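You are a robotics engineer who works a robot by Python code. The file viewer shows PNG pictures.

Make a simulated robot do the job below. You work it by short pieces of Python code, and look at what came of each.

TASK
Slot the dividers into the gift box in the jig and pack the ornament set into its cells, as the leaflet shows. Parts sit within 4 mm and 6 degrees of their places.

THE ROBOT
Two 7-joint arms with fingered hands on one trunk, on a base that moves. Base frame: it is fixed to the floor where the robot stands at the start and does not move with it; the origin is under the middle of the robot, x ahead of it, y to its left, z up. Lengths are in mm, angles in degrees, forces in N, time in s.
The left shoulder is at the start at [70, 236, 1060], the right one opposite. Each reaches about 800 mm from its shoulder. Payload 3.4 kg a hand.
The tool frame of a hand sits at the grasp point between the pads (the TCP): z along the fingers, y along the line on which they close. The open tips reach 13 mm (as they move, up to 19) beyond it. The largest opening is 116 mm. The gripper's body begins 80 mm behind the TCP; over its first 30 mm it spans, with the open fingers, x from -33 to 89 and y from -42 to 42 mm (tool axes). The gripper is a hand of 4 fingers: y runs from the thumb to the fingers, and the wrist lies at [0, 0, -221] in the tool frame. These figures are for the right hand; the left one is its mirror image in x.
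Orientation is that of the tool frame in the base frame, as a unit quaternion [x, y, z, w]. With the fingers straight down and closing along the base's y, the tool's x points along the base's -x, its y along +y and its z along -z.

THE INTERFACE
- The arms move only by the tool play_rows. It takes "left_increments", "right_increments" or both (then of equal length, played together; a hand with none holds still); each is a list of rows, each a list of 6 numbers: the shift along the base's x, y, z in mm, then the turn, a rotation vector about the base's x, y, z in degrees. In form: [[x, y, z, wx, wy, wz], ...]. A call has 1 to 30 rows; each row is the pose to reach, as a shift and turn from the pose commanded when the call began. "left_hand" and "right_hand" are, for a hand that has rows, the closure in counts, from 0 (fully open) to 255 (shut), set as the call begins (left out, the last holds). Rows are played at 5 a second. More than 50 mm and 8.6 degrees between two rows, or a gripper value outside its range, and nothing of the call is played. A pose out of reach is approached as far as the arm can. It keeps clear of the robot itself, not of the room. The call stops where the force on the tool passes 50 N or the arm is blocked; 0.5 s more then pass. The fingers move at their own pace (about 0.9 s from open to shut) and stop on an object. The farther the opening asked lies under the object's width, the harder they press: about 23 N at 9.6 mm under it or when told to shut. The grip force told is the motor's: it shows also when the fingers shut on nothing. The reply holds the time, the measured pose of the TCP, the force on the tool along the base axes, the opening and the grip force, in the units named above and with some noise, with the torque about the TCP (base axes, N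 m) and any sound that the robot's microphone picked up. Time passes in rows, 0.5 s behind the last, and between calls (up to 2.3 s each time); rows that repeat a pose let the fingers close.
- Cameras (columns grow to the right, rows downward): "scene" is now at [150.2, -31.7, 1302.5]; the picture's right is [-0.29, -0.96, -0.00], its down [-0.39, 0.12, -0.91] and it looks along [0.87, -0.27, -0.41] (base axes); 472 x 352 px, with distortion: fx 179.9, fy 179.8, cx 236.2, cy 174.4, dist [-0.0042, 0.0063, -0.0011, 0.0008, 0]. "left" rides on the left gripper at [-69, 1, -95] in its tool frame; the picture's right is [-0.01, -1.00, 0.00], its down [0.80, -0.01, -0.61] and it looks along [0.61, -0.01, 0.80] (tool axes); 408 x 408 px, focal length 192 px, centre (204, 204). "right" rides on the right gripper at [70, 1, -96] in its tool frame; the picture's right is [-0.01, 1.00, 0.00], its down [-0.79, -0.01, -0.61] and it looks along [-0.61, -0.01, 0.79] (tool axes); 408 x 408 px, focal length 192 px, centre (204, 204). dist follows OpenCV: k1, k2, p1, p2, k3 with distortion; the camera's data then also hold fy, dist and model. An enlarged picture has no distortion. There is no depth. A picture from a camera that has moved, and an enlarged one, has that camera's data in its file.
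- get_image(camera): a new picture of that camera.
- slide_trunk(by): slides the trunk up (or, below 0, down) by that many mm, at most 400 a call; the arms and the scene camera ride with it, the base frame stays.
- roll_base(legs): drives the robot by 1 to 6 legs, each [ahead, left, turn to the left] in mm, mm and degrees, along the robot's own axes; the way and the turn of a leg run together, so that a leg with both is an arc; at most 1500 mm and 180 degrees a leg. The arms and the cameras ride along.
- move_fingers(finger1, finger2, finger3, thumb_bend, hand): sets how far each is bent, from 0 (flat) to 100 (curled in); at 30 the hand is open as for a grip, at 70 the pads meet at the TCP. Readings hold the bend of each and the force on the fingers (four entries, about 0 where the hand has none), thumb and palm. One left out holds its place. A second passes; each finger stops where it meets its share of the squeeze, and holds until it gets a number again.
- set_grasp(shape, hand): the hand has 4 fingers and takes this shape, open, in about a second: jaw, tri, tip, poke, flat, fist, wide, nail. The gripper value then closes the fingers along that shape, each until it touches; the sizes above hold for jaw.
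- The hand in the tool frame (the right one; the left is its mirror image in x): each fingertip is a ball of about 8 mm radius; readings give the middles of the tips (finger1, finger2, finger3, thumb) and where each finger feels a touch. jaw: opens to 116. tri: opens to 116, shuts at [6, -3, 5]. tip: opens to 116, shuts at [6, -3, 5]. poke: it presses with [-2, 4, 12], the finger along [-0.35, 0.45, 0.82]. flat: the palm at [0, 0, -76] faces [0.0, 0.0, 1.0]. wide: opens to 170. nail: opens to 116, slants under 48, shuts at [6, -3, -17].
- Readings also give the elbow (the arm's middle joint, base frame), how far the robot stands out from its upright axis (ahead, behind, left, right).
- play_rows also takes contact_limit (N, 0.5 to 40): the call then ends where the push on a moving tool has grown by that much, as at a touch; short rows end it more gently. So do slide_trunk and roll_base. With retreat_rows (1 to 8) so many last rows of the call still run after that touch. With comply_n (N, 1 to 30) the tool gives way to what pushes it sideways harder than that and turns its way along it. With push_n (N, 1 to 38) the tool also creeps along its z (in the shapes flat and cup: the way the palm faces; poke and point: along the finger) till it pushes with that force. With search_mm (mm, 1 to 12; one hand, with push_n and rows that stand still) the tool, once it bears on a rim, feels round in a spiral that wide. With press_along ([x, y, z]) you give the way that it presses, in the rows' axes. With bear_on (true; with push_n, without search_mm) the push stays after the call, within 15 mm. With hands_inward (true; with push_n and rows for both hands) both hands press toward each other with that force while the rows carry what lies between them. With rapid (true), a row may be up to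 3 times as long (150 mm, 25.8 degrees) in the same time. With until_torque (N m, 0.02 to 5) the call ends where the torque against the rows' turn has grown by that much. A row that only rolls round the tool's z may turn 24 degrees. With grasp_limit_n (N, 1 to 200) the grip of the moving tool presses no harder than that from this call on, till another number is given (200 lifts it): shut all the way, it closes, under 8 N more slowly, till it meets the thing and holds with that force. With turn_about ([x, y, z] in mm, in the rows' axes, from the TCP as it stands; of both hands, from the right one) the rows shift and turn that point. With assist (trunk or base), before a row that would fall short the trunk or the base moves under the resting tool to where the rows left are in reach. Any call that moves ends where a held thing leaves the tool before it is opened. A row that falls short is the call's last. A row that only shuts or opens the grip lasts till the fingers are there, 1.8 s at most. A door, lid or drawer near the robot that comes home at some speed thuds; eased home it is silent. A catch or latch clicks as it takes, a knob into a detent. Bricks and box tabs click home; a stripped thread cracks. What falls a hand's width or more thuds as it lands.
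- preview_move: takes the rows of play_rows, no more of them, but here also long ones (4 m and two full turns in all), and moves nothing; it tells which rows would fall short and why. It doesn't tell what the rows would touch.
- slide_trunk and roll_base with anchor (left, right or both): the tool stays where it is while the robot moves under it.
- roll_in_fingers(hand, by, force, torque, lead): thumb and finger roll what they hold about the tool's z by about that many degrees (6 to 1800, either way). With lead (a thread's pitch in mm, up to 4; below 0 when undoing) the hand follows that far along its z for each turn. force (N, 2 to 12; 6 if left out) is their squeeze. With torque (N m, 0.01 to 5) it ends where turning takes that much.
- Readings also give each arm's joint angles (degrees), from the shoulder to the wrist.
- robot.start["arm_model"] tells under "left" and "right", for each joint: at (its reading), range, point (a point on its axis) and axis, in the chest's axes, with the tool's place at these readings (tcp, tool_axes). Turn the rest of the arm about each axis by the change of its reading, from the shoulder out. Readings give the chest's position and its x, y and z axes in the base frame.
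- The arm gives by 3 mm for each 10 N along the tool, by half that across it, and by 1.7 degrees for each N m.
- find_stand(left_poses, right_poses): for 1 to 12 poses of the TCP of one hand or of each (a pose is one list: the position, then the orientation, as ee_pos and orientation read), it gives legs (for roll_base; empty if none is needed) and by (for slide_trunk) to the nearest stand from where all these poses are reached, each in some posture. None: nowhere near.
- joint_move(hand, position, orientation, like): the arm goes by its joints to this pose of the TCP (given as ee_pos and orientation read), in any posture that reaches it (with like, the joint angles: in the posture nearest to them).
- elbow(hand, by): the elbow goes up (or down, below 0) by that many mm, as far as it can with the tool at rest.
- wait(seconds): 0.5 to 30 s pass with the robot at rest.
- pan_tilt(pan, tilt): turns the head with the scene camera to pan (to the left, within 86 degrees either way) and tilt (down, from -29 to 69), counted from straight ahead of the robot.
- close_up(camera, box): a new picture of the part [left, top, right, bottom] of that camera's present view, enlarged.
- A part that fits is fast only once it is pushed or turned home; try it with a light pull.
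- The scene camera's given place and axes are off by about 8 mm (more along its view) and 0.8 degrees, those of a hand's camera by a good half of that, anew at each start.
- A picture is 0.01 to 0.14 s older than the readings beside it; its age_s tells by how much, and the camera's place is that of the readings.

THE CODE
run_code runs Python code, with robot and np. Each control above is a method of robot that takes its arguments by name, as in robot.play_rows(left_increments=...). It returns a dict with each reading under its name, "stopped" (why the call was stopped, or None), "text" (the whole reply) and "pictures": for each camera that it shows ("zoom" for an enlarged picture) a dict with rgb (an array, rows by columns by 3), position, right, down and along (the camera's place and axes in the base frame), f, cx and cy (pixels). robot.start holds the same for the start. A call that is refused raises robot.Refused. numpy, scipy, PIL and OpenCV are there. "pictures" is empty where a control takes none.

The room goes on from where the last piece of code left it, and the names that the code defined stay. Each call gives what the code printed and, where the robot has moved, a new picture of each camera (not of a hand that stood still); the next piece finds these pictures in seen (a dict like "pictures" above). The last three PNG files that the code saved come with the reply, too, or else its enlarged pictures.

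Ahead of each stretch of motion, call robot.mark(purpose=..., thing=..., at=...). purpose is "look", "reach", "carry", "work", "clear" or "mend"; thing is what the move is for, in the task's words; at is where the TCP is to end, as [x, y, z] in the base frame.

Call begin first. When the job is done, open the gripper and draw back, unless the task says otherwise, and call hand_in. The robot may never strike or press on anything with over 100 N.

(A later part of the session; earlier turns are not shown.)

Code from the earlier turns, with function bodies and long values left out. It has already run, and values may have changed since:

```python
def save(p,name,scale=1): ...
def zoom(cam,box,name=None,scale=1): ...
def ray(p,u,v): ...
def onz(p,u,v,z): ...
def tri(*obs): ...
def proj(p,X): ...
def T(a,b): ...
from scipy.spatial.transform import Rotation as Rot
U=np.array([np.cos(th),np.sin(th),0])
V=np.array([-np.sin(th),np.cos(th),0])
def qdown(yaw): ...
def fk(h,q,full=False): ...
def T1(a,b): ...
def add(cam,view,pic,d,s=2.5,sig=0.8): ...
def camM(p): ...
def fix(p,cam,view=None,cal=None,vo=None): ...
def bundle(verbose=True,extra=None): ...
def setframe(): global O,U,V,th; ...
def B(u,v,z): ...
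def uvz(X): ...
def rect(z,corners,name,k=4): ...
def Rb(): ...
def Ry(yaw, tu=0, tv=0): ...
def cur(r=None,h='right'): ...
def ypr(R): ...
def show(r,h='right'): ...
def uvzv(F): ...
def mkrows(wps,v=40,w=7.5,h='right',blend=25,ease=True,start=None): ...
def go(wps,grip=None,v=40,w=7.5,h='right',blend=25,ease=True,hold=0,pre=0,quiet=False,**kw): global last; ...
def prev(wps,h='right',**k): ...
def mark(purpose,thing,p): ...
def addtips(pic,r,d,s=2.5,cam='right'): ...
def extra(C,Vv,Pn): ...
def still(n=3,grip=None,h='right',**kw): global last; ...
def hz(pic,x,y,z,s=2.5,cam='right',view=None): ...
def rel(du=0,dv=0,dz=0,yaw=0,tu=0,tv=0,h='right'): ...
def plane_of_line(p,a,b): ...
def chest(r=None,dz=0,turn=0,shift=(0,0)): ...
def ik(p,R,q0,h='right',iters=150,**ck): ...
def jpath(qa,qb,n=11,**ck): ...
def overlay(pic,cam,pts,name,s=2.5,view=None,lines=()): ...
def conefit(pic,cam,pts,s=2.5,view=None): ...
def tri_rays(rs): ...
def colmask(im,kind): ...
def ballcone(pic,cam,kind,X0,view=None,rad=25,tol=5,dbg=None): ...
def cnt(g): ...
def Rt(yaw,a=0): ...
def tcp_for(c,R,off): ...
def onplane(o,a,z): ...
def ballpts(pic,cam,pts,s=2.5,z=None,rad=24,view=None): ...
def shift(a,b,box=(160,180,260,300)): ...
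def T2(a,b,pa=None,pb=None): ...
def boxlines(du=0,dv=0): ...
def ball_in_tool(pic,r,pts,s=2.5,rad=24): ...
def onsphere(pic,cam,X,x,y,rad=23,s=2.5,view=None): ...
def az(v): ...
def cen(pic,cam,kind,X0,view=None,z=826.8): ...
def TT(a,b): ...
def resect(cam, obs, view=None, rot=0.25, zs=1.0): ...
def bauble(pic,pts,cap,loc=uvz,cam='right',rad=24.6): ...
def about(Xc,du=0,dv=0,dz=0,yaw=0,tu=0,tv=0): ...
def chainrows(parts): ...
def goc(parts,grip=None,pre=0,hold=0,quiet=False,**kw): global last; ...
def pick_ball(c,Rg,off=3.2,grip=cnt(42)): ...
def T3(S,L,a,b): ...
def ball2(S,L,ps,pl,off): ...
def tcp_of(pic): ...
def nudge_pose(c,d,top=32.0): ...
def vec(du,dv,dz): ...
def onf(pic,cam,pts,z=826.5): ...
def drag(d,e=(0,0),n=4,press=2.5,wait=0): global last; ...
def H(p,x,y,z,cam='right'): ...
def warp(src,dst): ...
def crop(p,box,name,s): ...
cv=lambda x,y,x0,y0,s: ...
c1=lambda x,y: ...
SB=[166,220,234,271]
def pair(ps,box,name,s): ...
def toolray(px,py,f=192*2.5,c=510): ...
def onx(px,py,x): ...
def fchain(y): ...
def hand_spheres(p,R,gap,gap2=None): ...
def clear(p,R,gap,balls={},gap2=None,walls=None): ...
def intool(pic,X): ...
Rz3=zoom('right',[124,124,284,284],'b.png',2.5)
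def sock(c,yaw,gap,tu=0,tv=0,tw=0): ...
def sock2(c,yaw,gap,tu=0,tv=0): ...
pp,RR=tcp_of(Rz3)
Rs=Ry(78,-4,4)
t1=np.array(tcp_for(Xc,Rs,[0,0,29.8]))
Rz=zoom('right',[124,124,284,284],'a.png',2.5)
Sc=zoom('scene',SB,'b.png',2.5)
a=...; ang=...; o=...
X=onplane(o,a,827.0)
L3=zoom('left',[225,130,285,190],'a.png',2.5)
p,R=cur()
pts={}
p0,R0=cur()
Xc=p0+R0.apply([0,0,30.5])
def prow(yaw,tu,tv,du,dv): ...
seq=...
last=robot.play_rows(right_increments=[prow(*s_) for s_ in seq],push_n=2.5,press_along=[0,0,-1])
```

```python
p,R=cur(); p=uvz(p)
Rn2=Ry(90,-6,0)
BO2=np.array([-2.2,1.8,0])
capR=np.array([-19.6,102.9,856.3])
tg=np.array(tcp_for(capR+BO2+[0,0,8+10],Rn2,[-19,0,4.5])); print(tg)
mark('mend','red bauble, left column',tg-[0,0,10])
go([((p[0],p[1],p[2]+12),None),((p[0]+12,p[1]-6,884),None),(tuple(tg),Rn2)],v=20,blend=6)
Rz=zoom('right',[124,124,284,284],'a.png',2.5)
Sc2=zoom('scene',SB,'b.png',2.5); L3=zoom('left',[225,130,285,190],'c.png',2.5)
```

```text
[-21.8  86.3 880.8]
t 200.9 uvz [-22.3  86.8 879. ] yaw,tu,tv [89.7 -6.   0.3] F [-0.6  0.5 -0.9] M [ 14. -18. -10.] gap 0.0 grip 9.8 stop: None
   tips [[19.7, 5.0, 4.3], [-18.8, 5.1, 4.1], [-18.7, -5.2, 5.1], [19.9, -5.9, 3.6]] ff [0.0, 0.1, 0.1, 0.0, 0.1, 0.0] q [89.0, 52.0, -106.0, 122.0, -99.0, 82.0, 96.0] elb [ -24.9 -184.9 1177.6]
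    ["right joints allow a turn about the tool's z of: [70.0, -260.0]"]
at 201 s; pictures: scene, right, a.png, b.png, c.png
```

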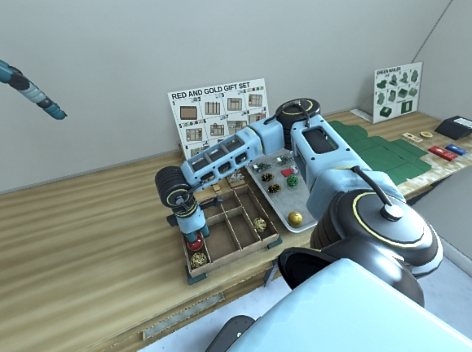

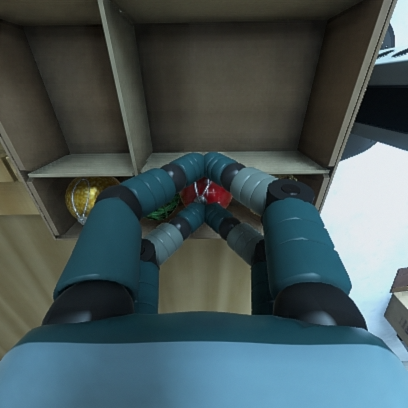

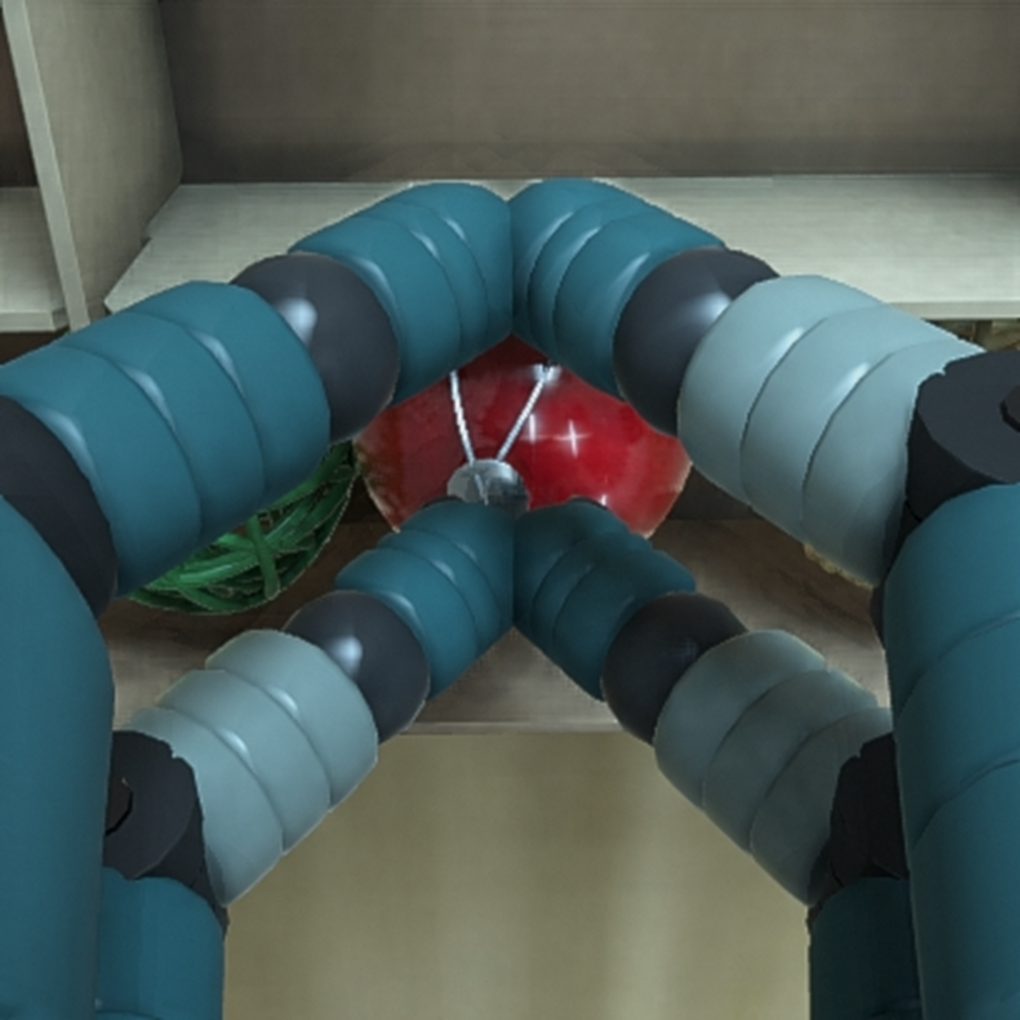

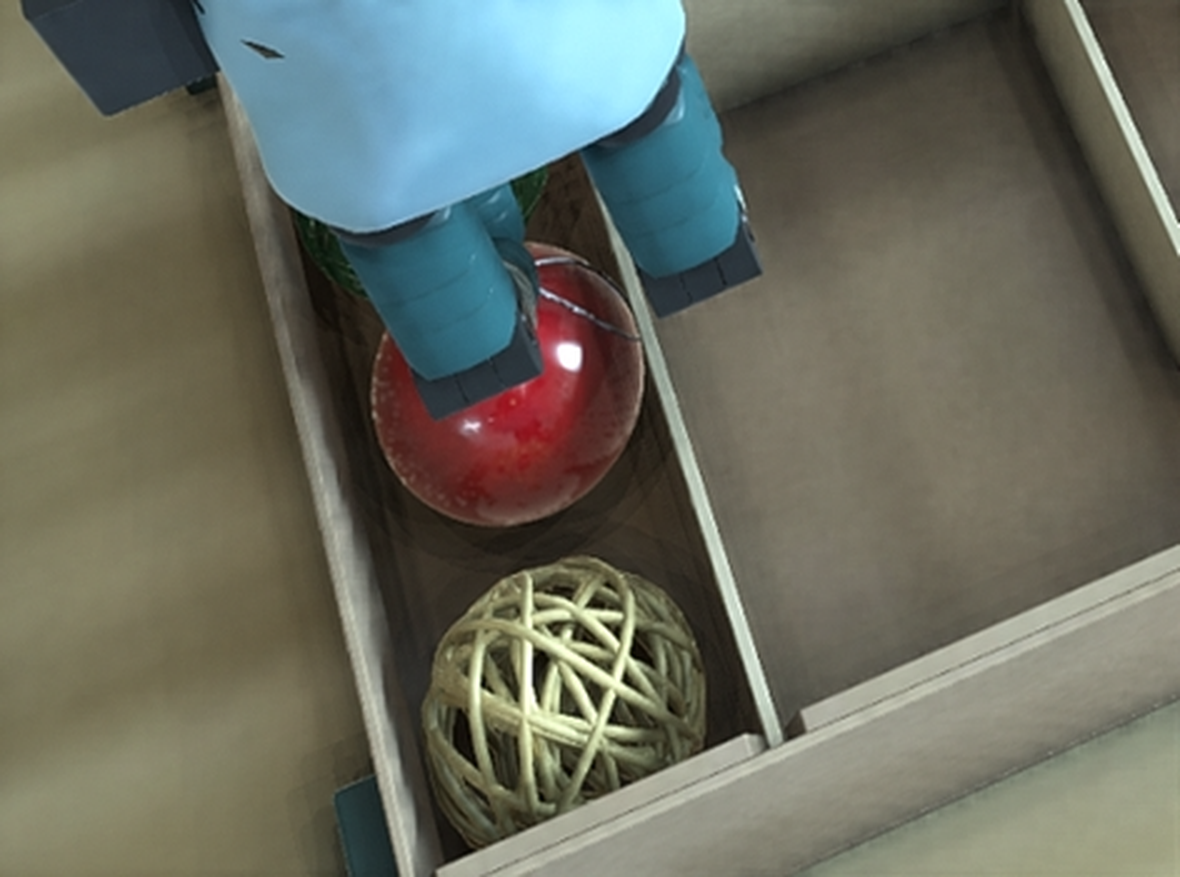

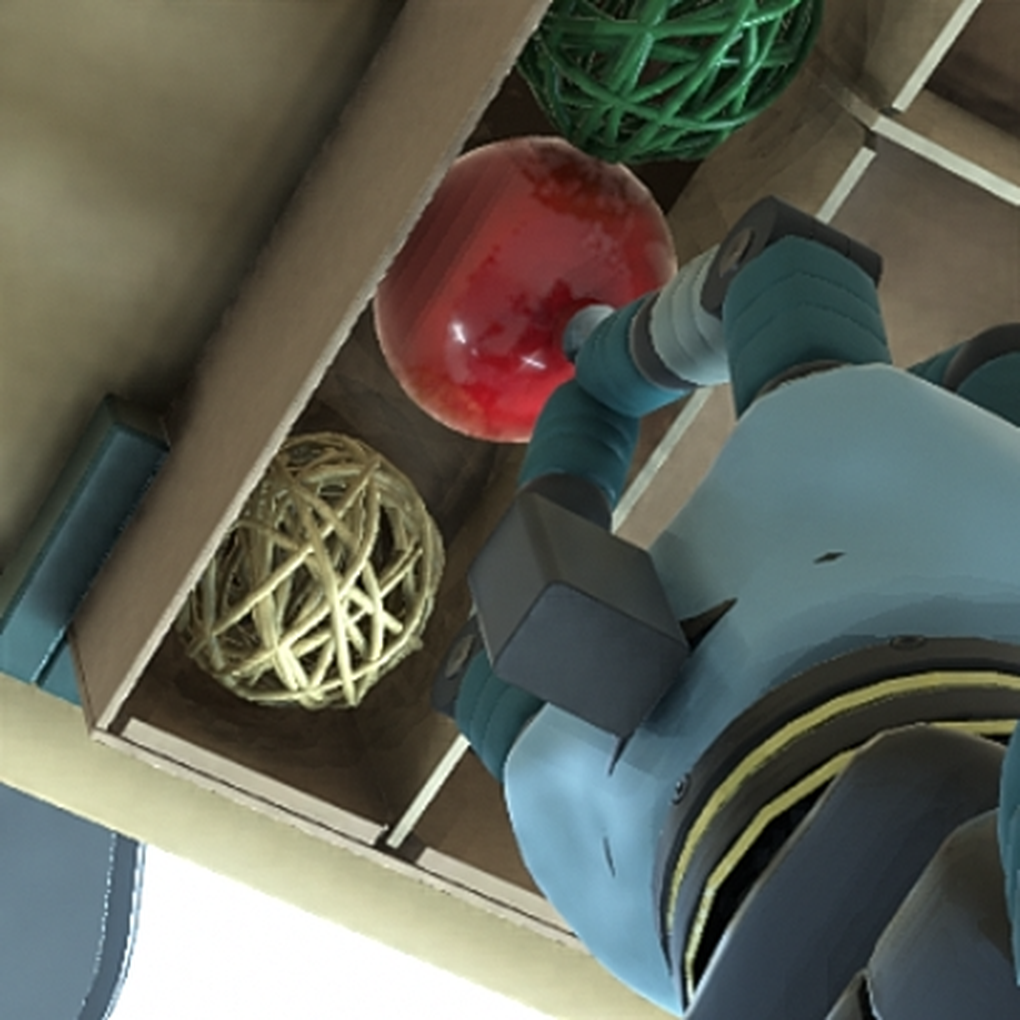

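```python
print('d1',H(Sc2,774,742,853.8,'scene'),H(Sc2,645,310,853.8,'scene'),'wall in',H(Sc2,415,870,855.2,'scene'),'liner',H(Sc2,436,867,854.2,'scene'),H(Sc2,742,734,854.2,'scene'))
o,a,ang=conefit(Sc2,'scene',[(423,720),(433,660),(460,615),(505,578),(570,557),(620,572),(670,600),(698,645),(706,700),(700,745),(433,790),(470,847)])
X=onplane(o,a,827.3); print('straw',np.round(uvz(X),1),np.linalg.norm(X-o)*np.sin(ang))
o,a,ang=conefit(Sc2,'scene',[(371,400),(378,350),(385,455),(425,505),(490,526),(560,510),(615,460),(643,385),(635,315),(590,262),(540,243)])
X=onplane(o,a,827.9); print('red',np.round(uvz(X),1),np.linalg.norm(X-o)*np.sin(ang))
locL=resect('left',[(L3,876,124,(29.3,80.7,853.8)),(L3,93,735,(-113.2,141.5,855.2)),(L3,395,838,(None,80.7,853.8)),(L3,965,12,(None,80.7,853.8)),(L3,575,945,(-113.2,None,855.2)),(L3,543,5,(None,141.5,855.2))])
o,a,ang=conefit(L3,'left',[(290,438),(335,433),(385,458),(425,505),(444,560),(437,610),(405,660),(360,700),(300,707),(245,698),(200,668),(178,630)]); X=onplane(o,a,827.3); print('straw',np.round(locL(X),1),round(np.linalg.norm(X-o)*np.sin(ang),1))
o,a,ang=conefit(L3,'left',[(465,153),(530,136),(590,155),(650,200),(676,260),(375,310),(385,360),(425,412),(480,439),(525,442)]); X=onplane(o,a,827.9); print('red',np.round(locL(X),1),round(np.linalg.norm(X-o)*np.sin(ang),1))
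o,a,ang=conefit(Rz,'right',[(355,445),(370,495),(397,533),(650,537),(678,500),(691,465)]); X=onplane(o,a,827.9); print('red hand',np.round(uvz(X),1),np.linalg.norm(X-o)*np.sin(ang))
print('cap',H(Rz,488,490,856),intool(Rz,B(*H(Rz,488,490,856))),'d1',H(Rz,1000,317,853.8),'cross',H(Rz,72,310,853.8),'tcp',uvz(tcp_of(Rz)[0]))
print('loop',H(Rz,454,372,851),H(Rz,548,368,851),H(Rz,485,462,855))
```

```text
d1 [-112.8   82.4  853.8] [-33.6  81.4 853.8] wall in [-109.2  140.6  855.2] liner [-109.7  137.5  854.2] [-109.7   86.9  854.2]
straw [-84.7 114.  827.3] 24.221544393297666
red [-24.  108.1 827.9] 24.751536372247706
box offset [-1.93, 1.32, -1.29, 0.08, 0.02, 0.07] rms 1.77
straw [-80.7 113.1 828.4] 23.9
red [-21.4 107.2 829. ] 24.5
red hand [-23.2 107.7 827.9] 24.572878625755536
cap [-18.5 102.9 856. ] [-17.6  -3.5  23.1] d1 [-77.5  82.  853.8] cross [ 28.5  79.8 853.8] tcp [-21.9  87.8 880.7]
loop [-14.6  89.4 851. ] [-25.9  89.  851. ] [-18.2  99.6 855. ]
at 201 s; pictures: none, as the robot has not moved
```

```python
p,R=cur(); p=uvz(p)
go([((p[0]+4.3,p[1]-1.0,873.0),None)],v=8,quiet=True)
still(4,push_n=1.8,press_along=[0,0,-1])
Rz=zoom('right',[124,124,284,284],'a.png',2.5)
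Sc=zoom('scene',SB,'b.png',2.5); L3=zoom('left',[225,130,285,190],'c.png',2.5)
```

```text
t 202.9 uvz [-18.7  85.1 872.6] yaw,tu,tv [89.7 -6.   0.2] F [-0.4 -0.3  1.7] M [-10.  -2.  20.] gap 0.0 grip 10.0 stop: None
   tips [[19.7, 5.0, 4.3], [-18.8, 5.1, 4.1], [-18.7, -5.2, 5.1], [19.9, -5.9, 3.6]] ff [0.0, 0.0, 0.0, 0.1, 0.0, 0.0] q [88.0, 52.0, -106.0, 122.0, -100.0, 82.0, 95.0] elb [ -24.3 -184.6 1174. ]
    ["right joints allow a turn about the tool's z of: [80.0, -260.0]", 'right_mean force: [0.12, 0.0, 0.18]']
at 203 s; pictures: scene, right, a.png, b.png, c.png
```

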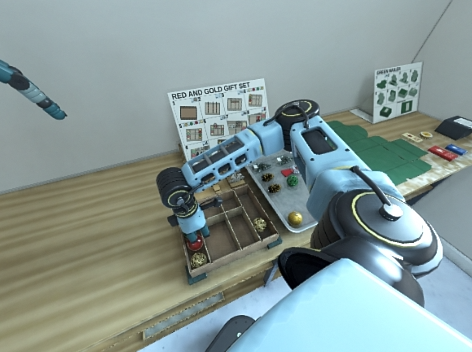

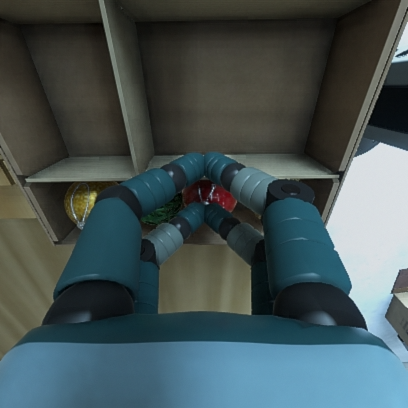

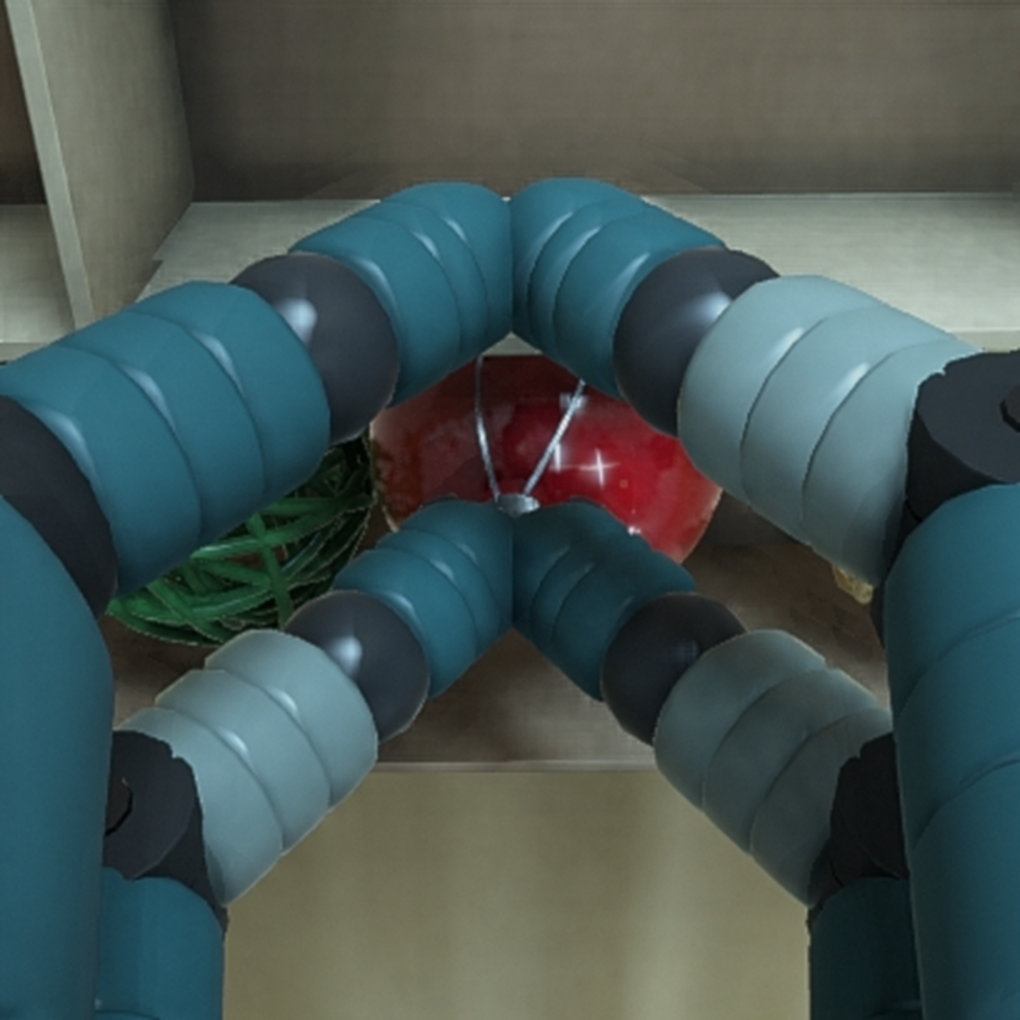

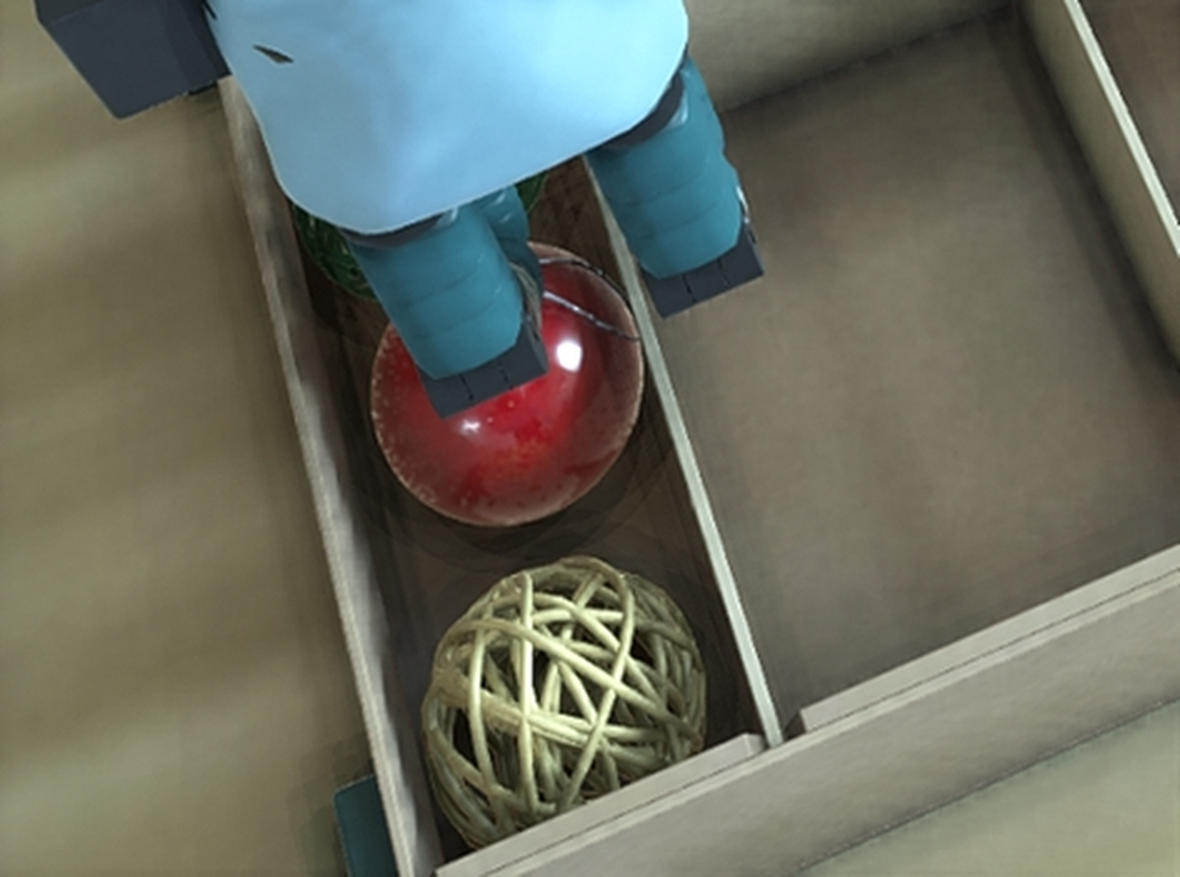

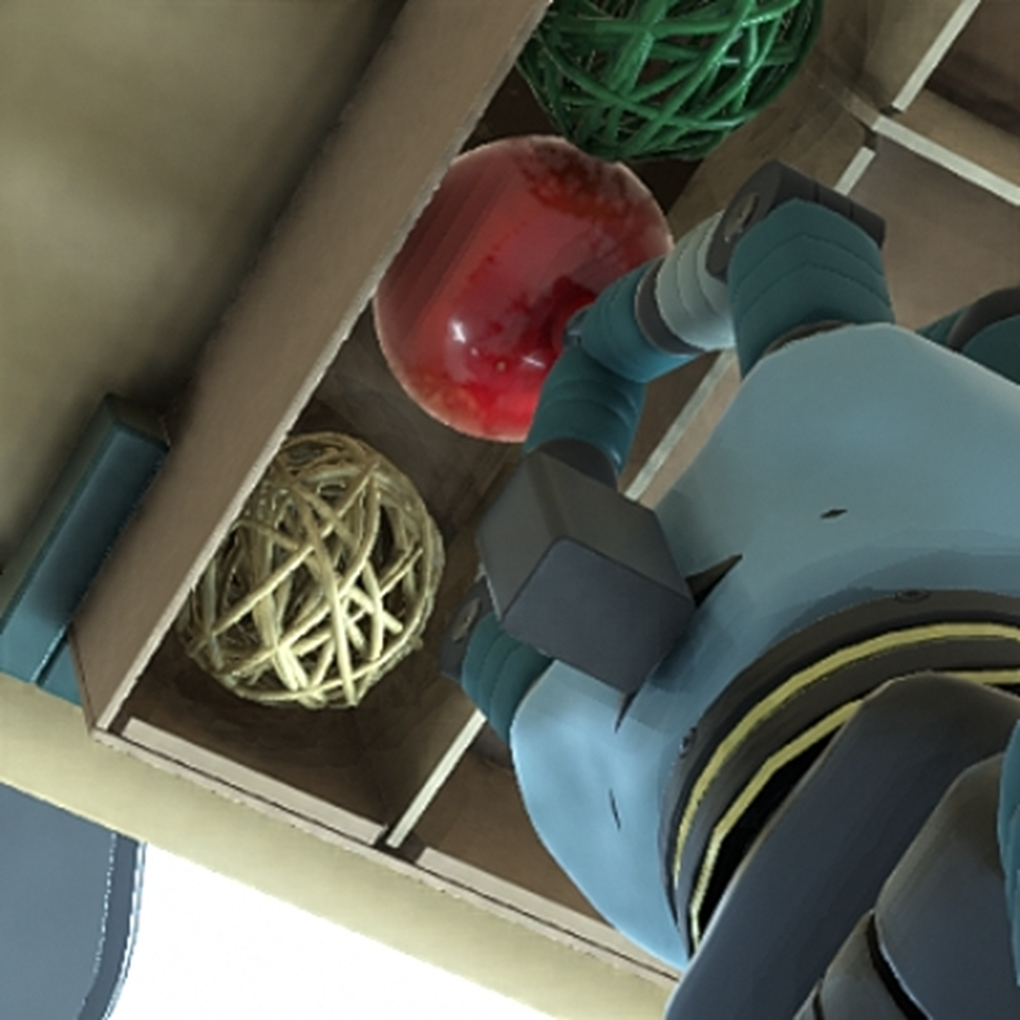

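```python
p0,R0=cur(); Xp=p0+R0.apply([-18.8,0,4.5])
def drow(du,dv,yaw):
    dR=Rot.from_euler('z',yaw,degrees=True); d=Xp+dR.apply(p0-Xp)+U*du+V*dv-p0
    return [float(x) for x in d]+[0.,0.,float(yaw)]
rows=[drow(0,0,0)]*2+[drow(-8.6*k/6,8.6*k/6,3.5*k/6) for k in range(1,7)]+[drow(-8.6,8.6,3.5)]
last=robot.play_rows(right_increments=rows,push_n=1.8,press_along=[0,0,-1]); show(last)
Rz=zoom('right',[124,124,284,284],'a.png',2.5)
Sc=zoom('scene',SB,'b.png',2.5); L3=zoom('left',[225,130,285,190],'c.png',2.5)
```

```text
t 204.9 uvz [-25.4  94.2 873.2] yaw,tu,tv [93.4 -5.8 -0.3] F [-0.2 -0.5  2.7] M [ 41.  -2. -10.] gap 0.0 grip 9.5 stop: None
   tips [[19.7, 5.0, 4.3], [-18.8, 5.1, 4.1], [-18.7, -5.2, 5.1], [19.9, -5.9, 3.6]] ff [0.0, 0.0, 0.0, 0.0, 0.0, 0.0] q [88.0, 51.0, -106.0, 122.0, -101.0, 82.0, 94.0] elb [ -19.3 -176.3 1175.1]
    ["right joints allow a turn about the tool's z of: [80.0, -260.0]"]
at 205 s; pictures: scene, right, a.png, b.png, c.png
```

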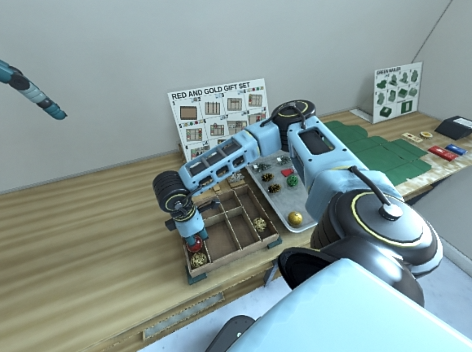

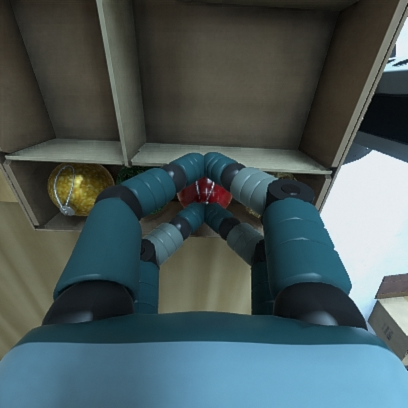

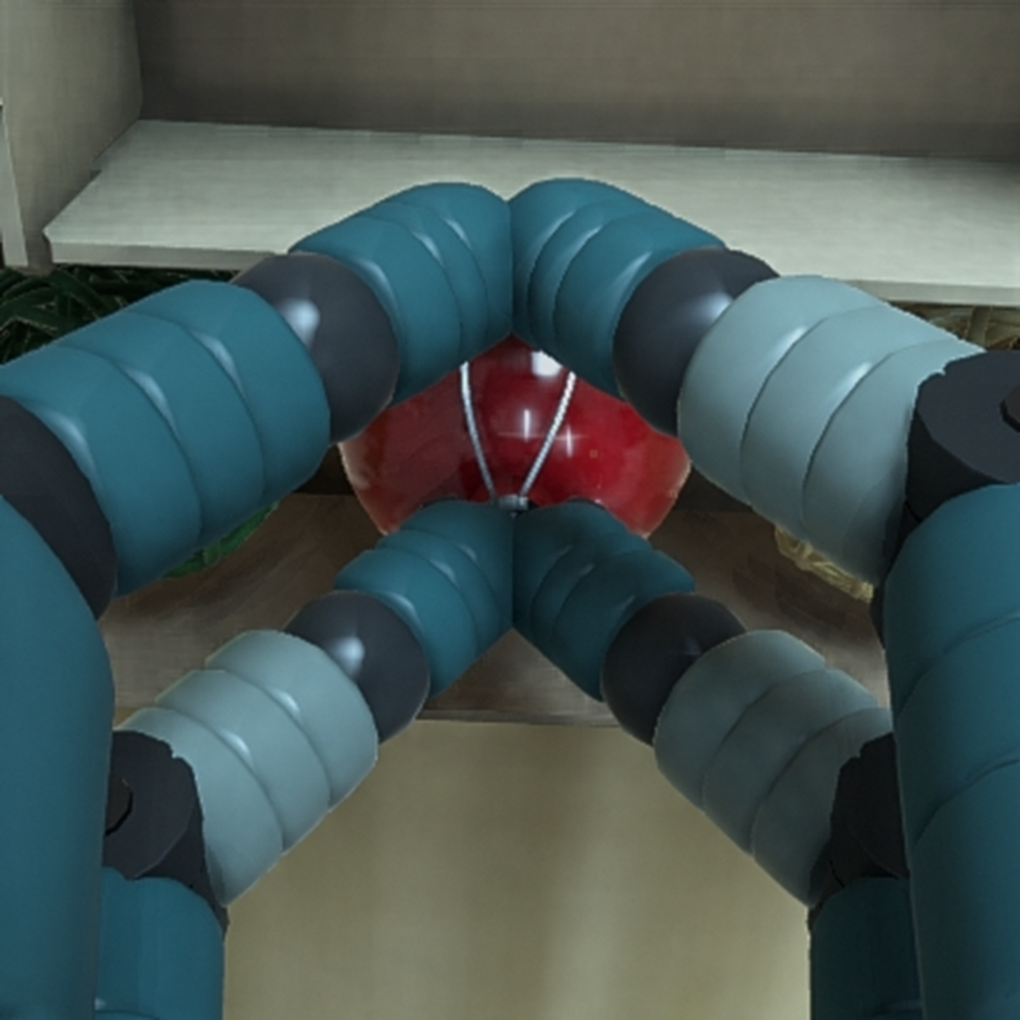

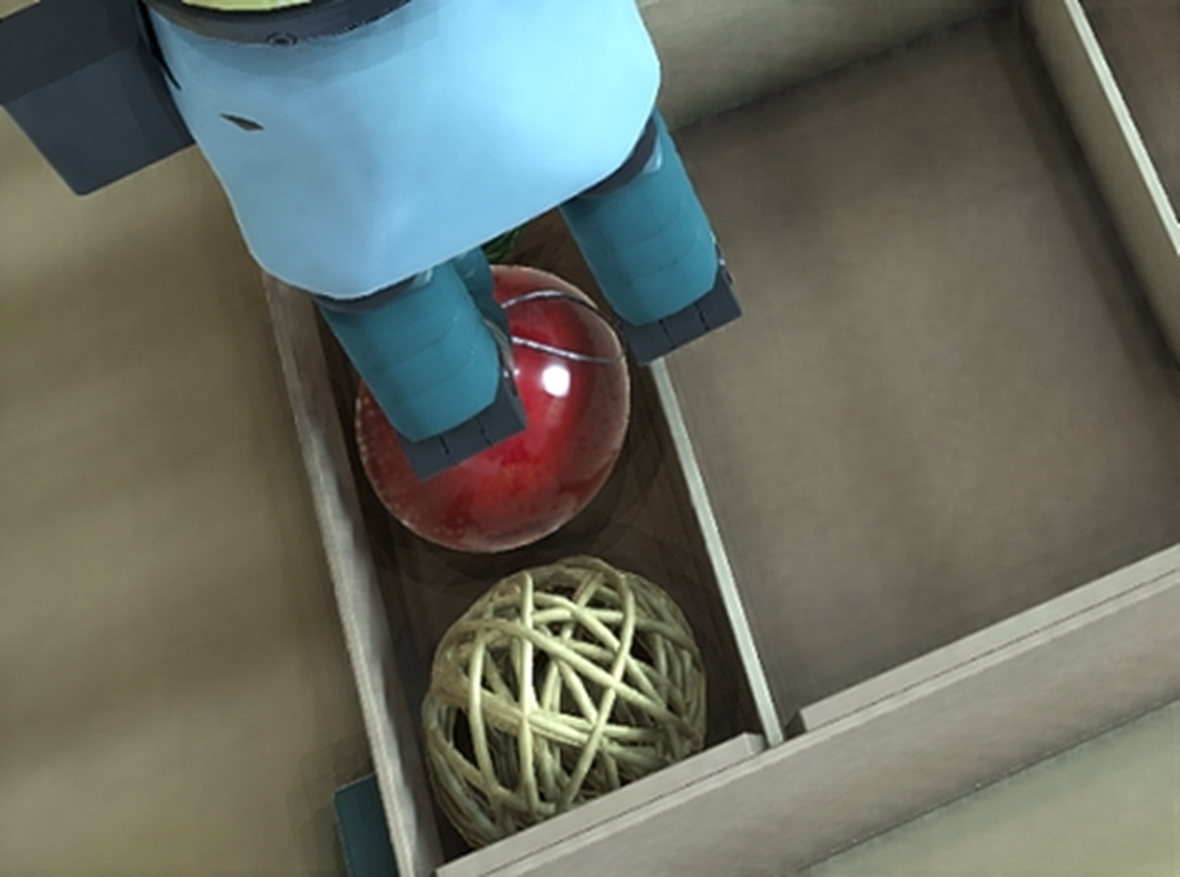

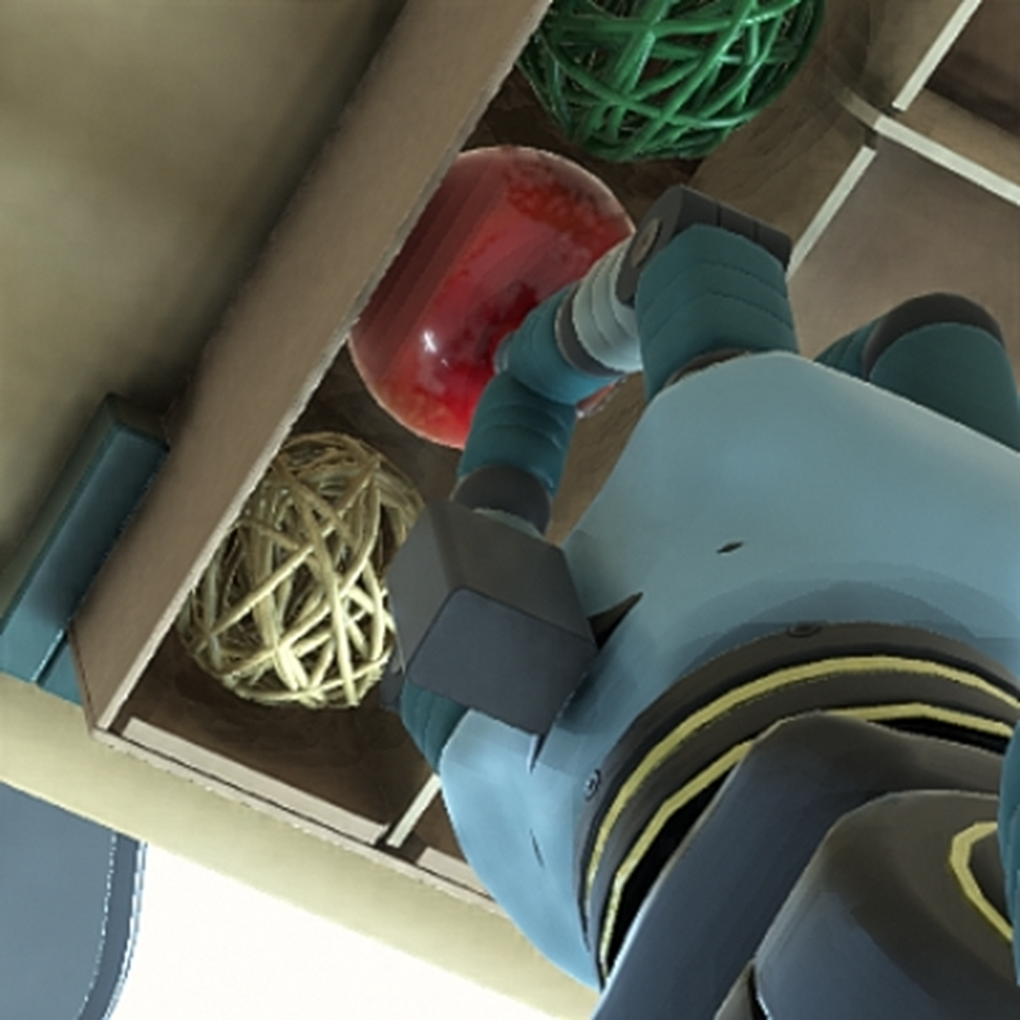

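```python
p,R=cur(); p=uvz(p)
mark('reach','straw ball for the right column',(-49,-109,838))
go([((p[0],p[1],p[2]+10),None),((-15,60,892),None),((-15,-70,890),Ry(90)),((-47,-108.5,880),None),((-49,-109,870),None)],grip=cnt(38),v=40,blend=12,pre=0)
Rh=robot.get_image(camera='right')['pictures']['right']; save(Rh,'a.png',2.5)
Rz=zoom('right',[124,124,284,284],'b.png',2.5)
L3=zoom('left',[235,90,315,170],'c.png',2.5); Sl=zoom('scene',[160,200,228,271])
```

```text
t 207.1 uvz [ -49.9 -107.4  870.3] yaw,tu,tv [90.1 -0.1  0.1] F [0.2 1.2 0.4] M [ -9.  49. -20.] gap 37.9 grip 0.1 stop: None
   tips [[18.7, 26.7, 4.7], [-18.4, 26.9, 4.8], [-19.1, -27.1, 4.6], [18.7, -26.5, 5.0]] ff [0.1, 0.0, 0.0, 0.0, 0.0, 0.0] q [86.0, 107.0, -110.0, 142.0, -109.0, 74.0, 61.0] elb [-214.8 -348.4 1182.1]
    ["right joints allow a turn about the tool's z of: [110.0, -230.0]"]
at 207 s; pictures: scene, right, a.png, b.png, c.png
```

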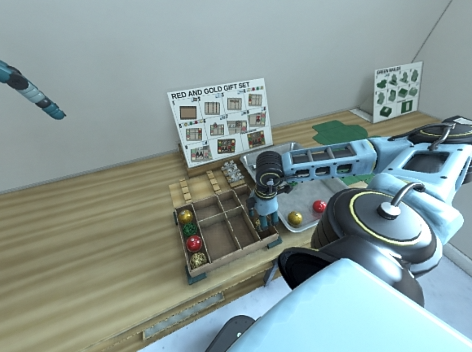

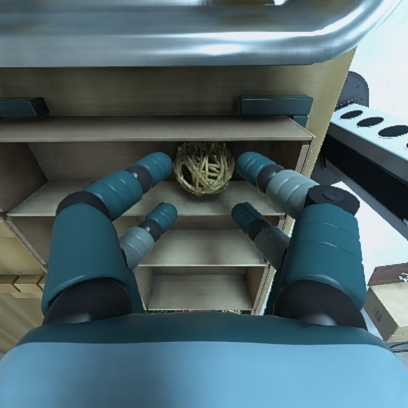

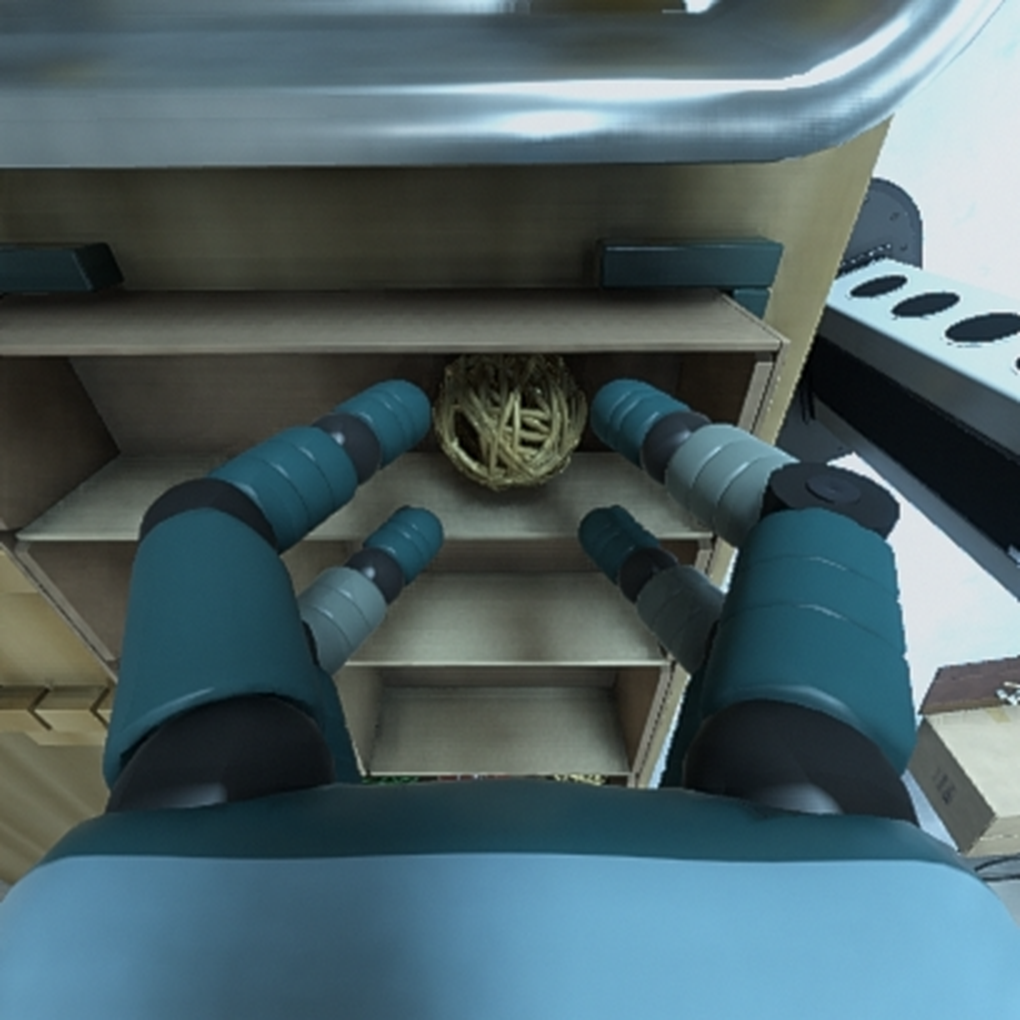

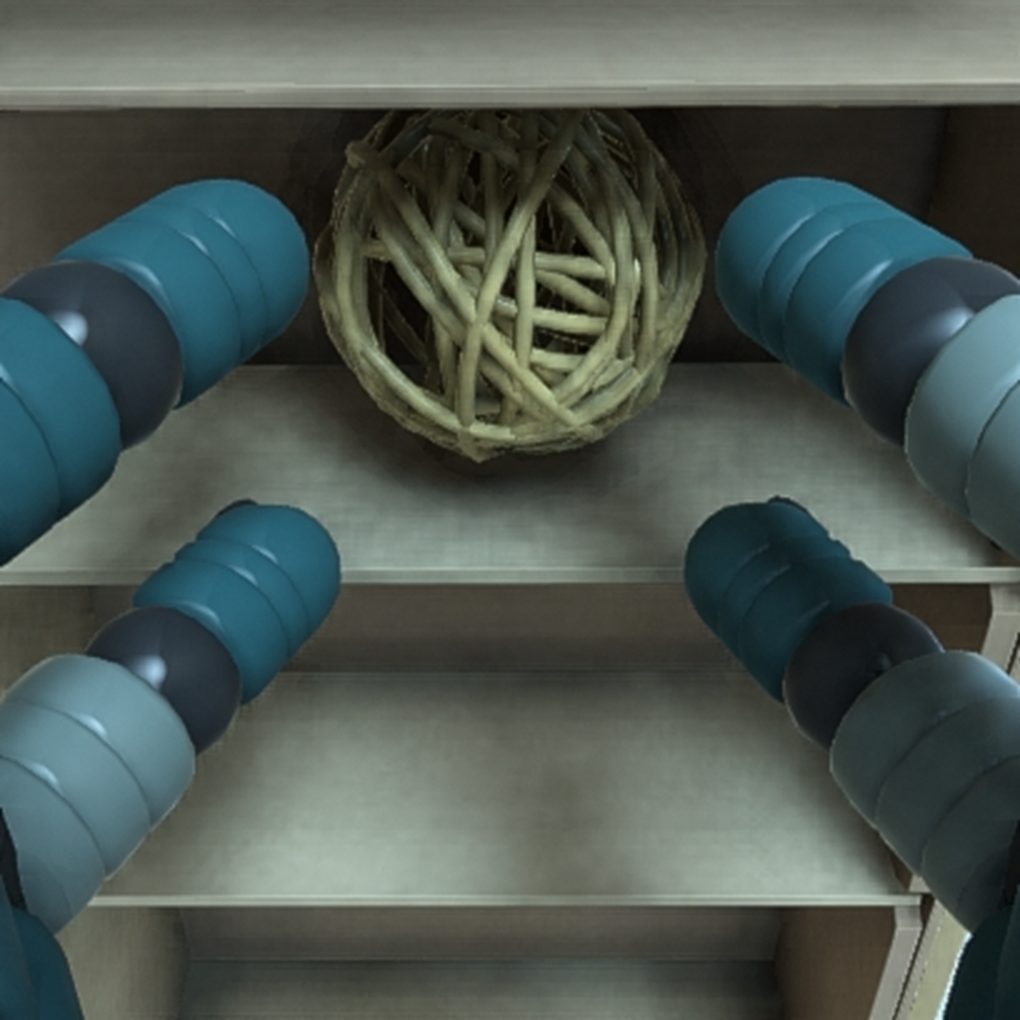

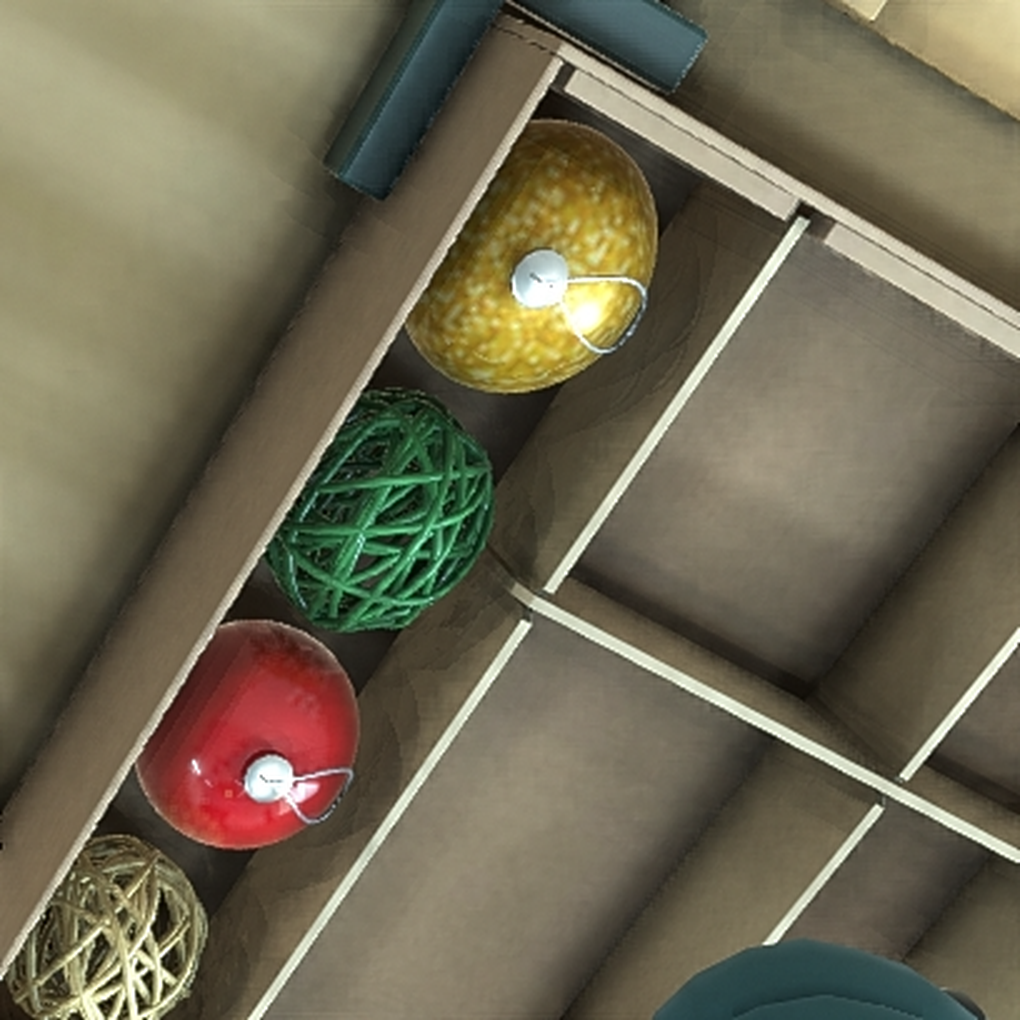

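```python
locL=resect('left',[(L3,535,601,(29.3,80.7,853.8)),(L3,893,789,(29.3,-13.7,853.8)),(L3,803,222,(None,80.7,853.8)),(L3,262,1012,(None,80.7,853.8)),(L3,560,43,(113.2,141.5,855.2)),(L3,1003,657,(None,-13.7,853.8)),(L3,780,930,(None,-13.7,853.8))])
bauble(L3,[(525,122),(575,121),(625,155),(655,215),(655,275),(625,340),(575,380),(510,393),(445,372),(406,322)],(541,278),locL,'left')
bauble(L3,[(222,623),(280,627),(330,660),(358,722),(350,778),(318,822),(270,848),(215,848),(165,822),(137,770)],(269,778),locL,'left')
o,a,ang=conefit(Rz,'right',[(313,260),(330,200),(385,115),(330,330),(385,410),(450,448),(540,455),(600,435),(660,385),(700,290),(703,235),(680,175),(630,112)])
X=onplane(o,a,827.0); print('ball',np.round(uvz(X),1),np.linalg.norm(X-o)*np.sin(ang),intool(Rz,X),'tcp',uvz(tcp_of(Rz)[0]))
print('wall inner',H(Rz,10,111,855.2),H(Rz,1010,105,855.2),'d3 near',H(Rz,10,569,853.8),H(Rz,1010,567,853.8),'d3 floor',H(Rz,260,365,803.3),'liner',H(Rh,757,362,854.2),H(Rh,698,548,854.2))
```

```text
box offset [-0.14, 1.61, -0.43, 0.01, 0.0, 0.3] rms 0.87
ball [ 80.3 112.9 826.7] | on floor [ 80.3 113.4 828. ] | cap leans toward +u -1.1, +v 13.4 deg
ball [-26.2 109.4 827.2] | on floor [-26.  109.7 828. ] | cap leans toward +u 2.7, +v 3.4 deg
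ball [ -48.6 -109.   827. ] 23.99740042139806 [ 1.5 -0.6 44.4] tcp [ -49.3 -107.4  871.4]
wall inner [  -2.1 -139.   855.2] [ -95.5 -139.2  855.2] d3 near [ 12.8 -82.  853.8] [-109.6  -82.   853.8] d3 floor [ -9.4 -81.1 803.3] liner [-108.9 -136.1  854.2] [-108.4  -75.9  854.2]
at 207 s; pictures: none, as the robot has not moved
```

```python
p,R=cur(); p=uvz(p)
go([((p[0]+0.8,p[1]+0.5,p[2]-8),None),((p[0]+0.8,p[1]+0.5,836.3),None)],v=6,blend=2,contact_limit=2.0)
Rz=zoom('right',[124,124,284,284],'a.png',2.5)
if not last['stopped']:
    still(2,255,grasp_limit_n=1.2)
    Rz2=zoom('right',[124,124,284,284],'b.png',2.5)
```

```text
t 209.2 uvz [ -48.6 -108.1  835.1] yaw,tu,tv [90.1 -0.1  0.1] F [-0.2  0.5  0.3] M [-25.  26. -10.] gap 37.9 grip 0.0 stop: None
   tips [[18.7, 26.7, 4.7], [-18.4, 26.9, 4.8], [-19.1, -27.1, 4.6], [18.7, -26.5, 5.0]] ff [0.1, 0.0, 0.1, 0.0, 0.0, 0.1] q [82.0, 103.0, -114.0, 138.0, -114.0, 68.0, 64.0] elb [-199.2 -343.2 1185. ]
    ["right joints allow a turn about the tool's z of: [110.0, -230.0]"]
t 210.2 uvz [ -48.6 -108.1  835.1] yaw,tu,tv [90.1 -0.1 -0.1] F [-0.3  0.5 -0.1] M [-14.  18.   0.] gap 32.0 grip 1.4 stop: None
   tips [[19.2, 23.7, 4.2], [-19.3, 23.5, 3.9], [-18.9, -24.3, 4.1], [19.3, -24.0, 4.8]] ff [0.7, 1.0, 0.9, 0.1, 1.1, 0.0] q [82.0, 103.0, -114.0, 138.0, -114.0, 68.0, 64.0] elb [-199.2 -343.2 1185. ]
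    ["right joints allow a turn about the tool's z of: [110.0, -230.0]", 'right_mean force: [0.05, 0.01, -0.01]', 'right_touch: [[13.9, 17.9, 5.1], [-15.3, 18.0, 4.6], [-14.1, -20.1, 4.2], [13.5, -18.8, 6.9]]']
at 210 s; pictures: scene, right, a.png, b.png
```

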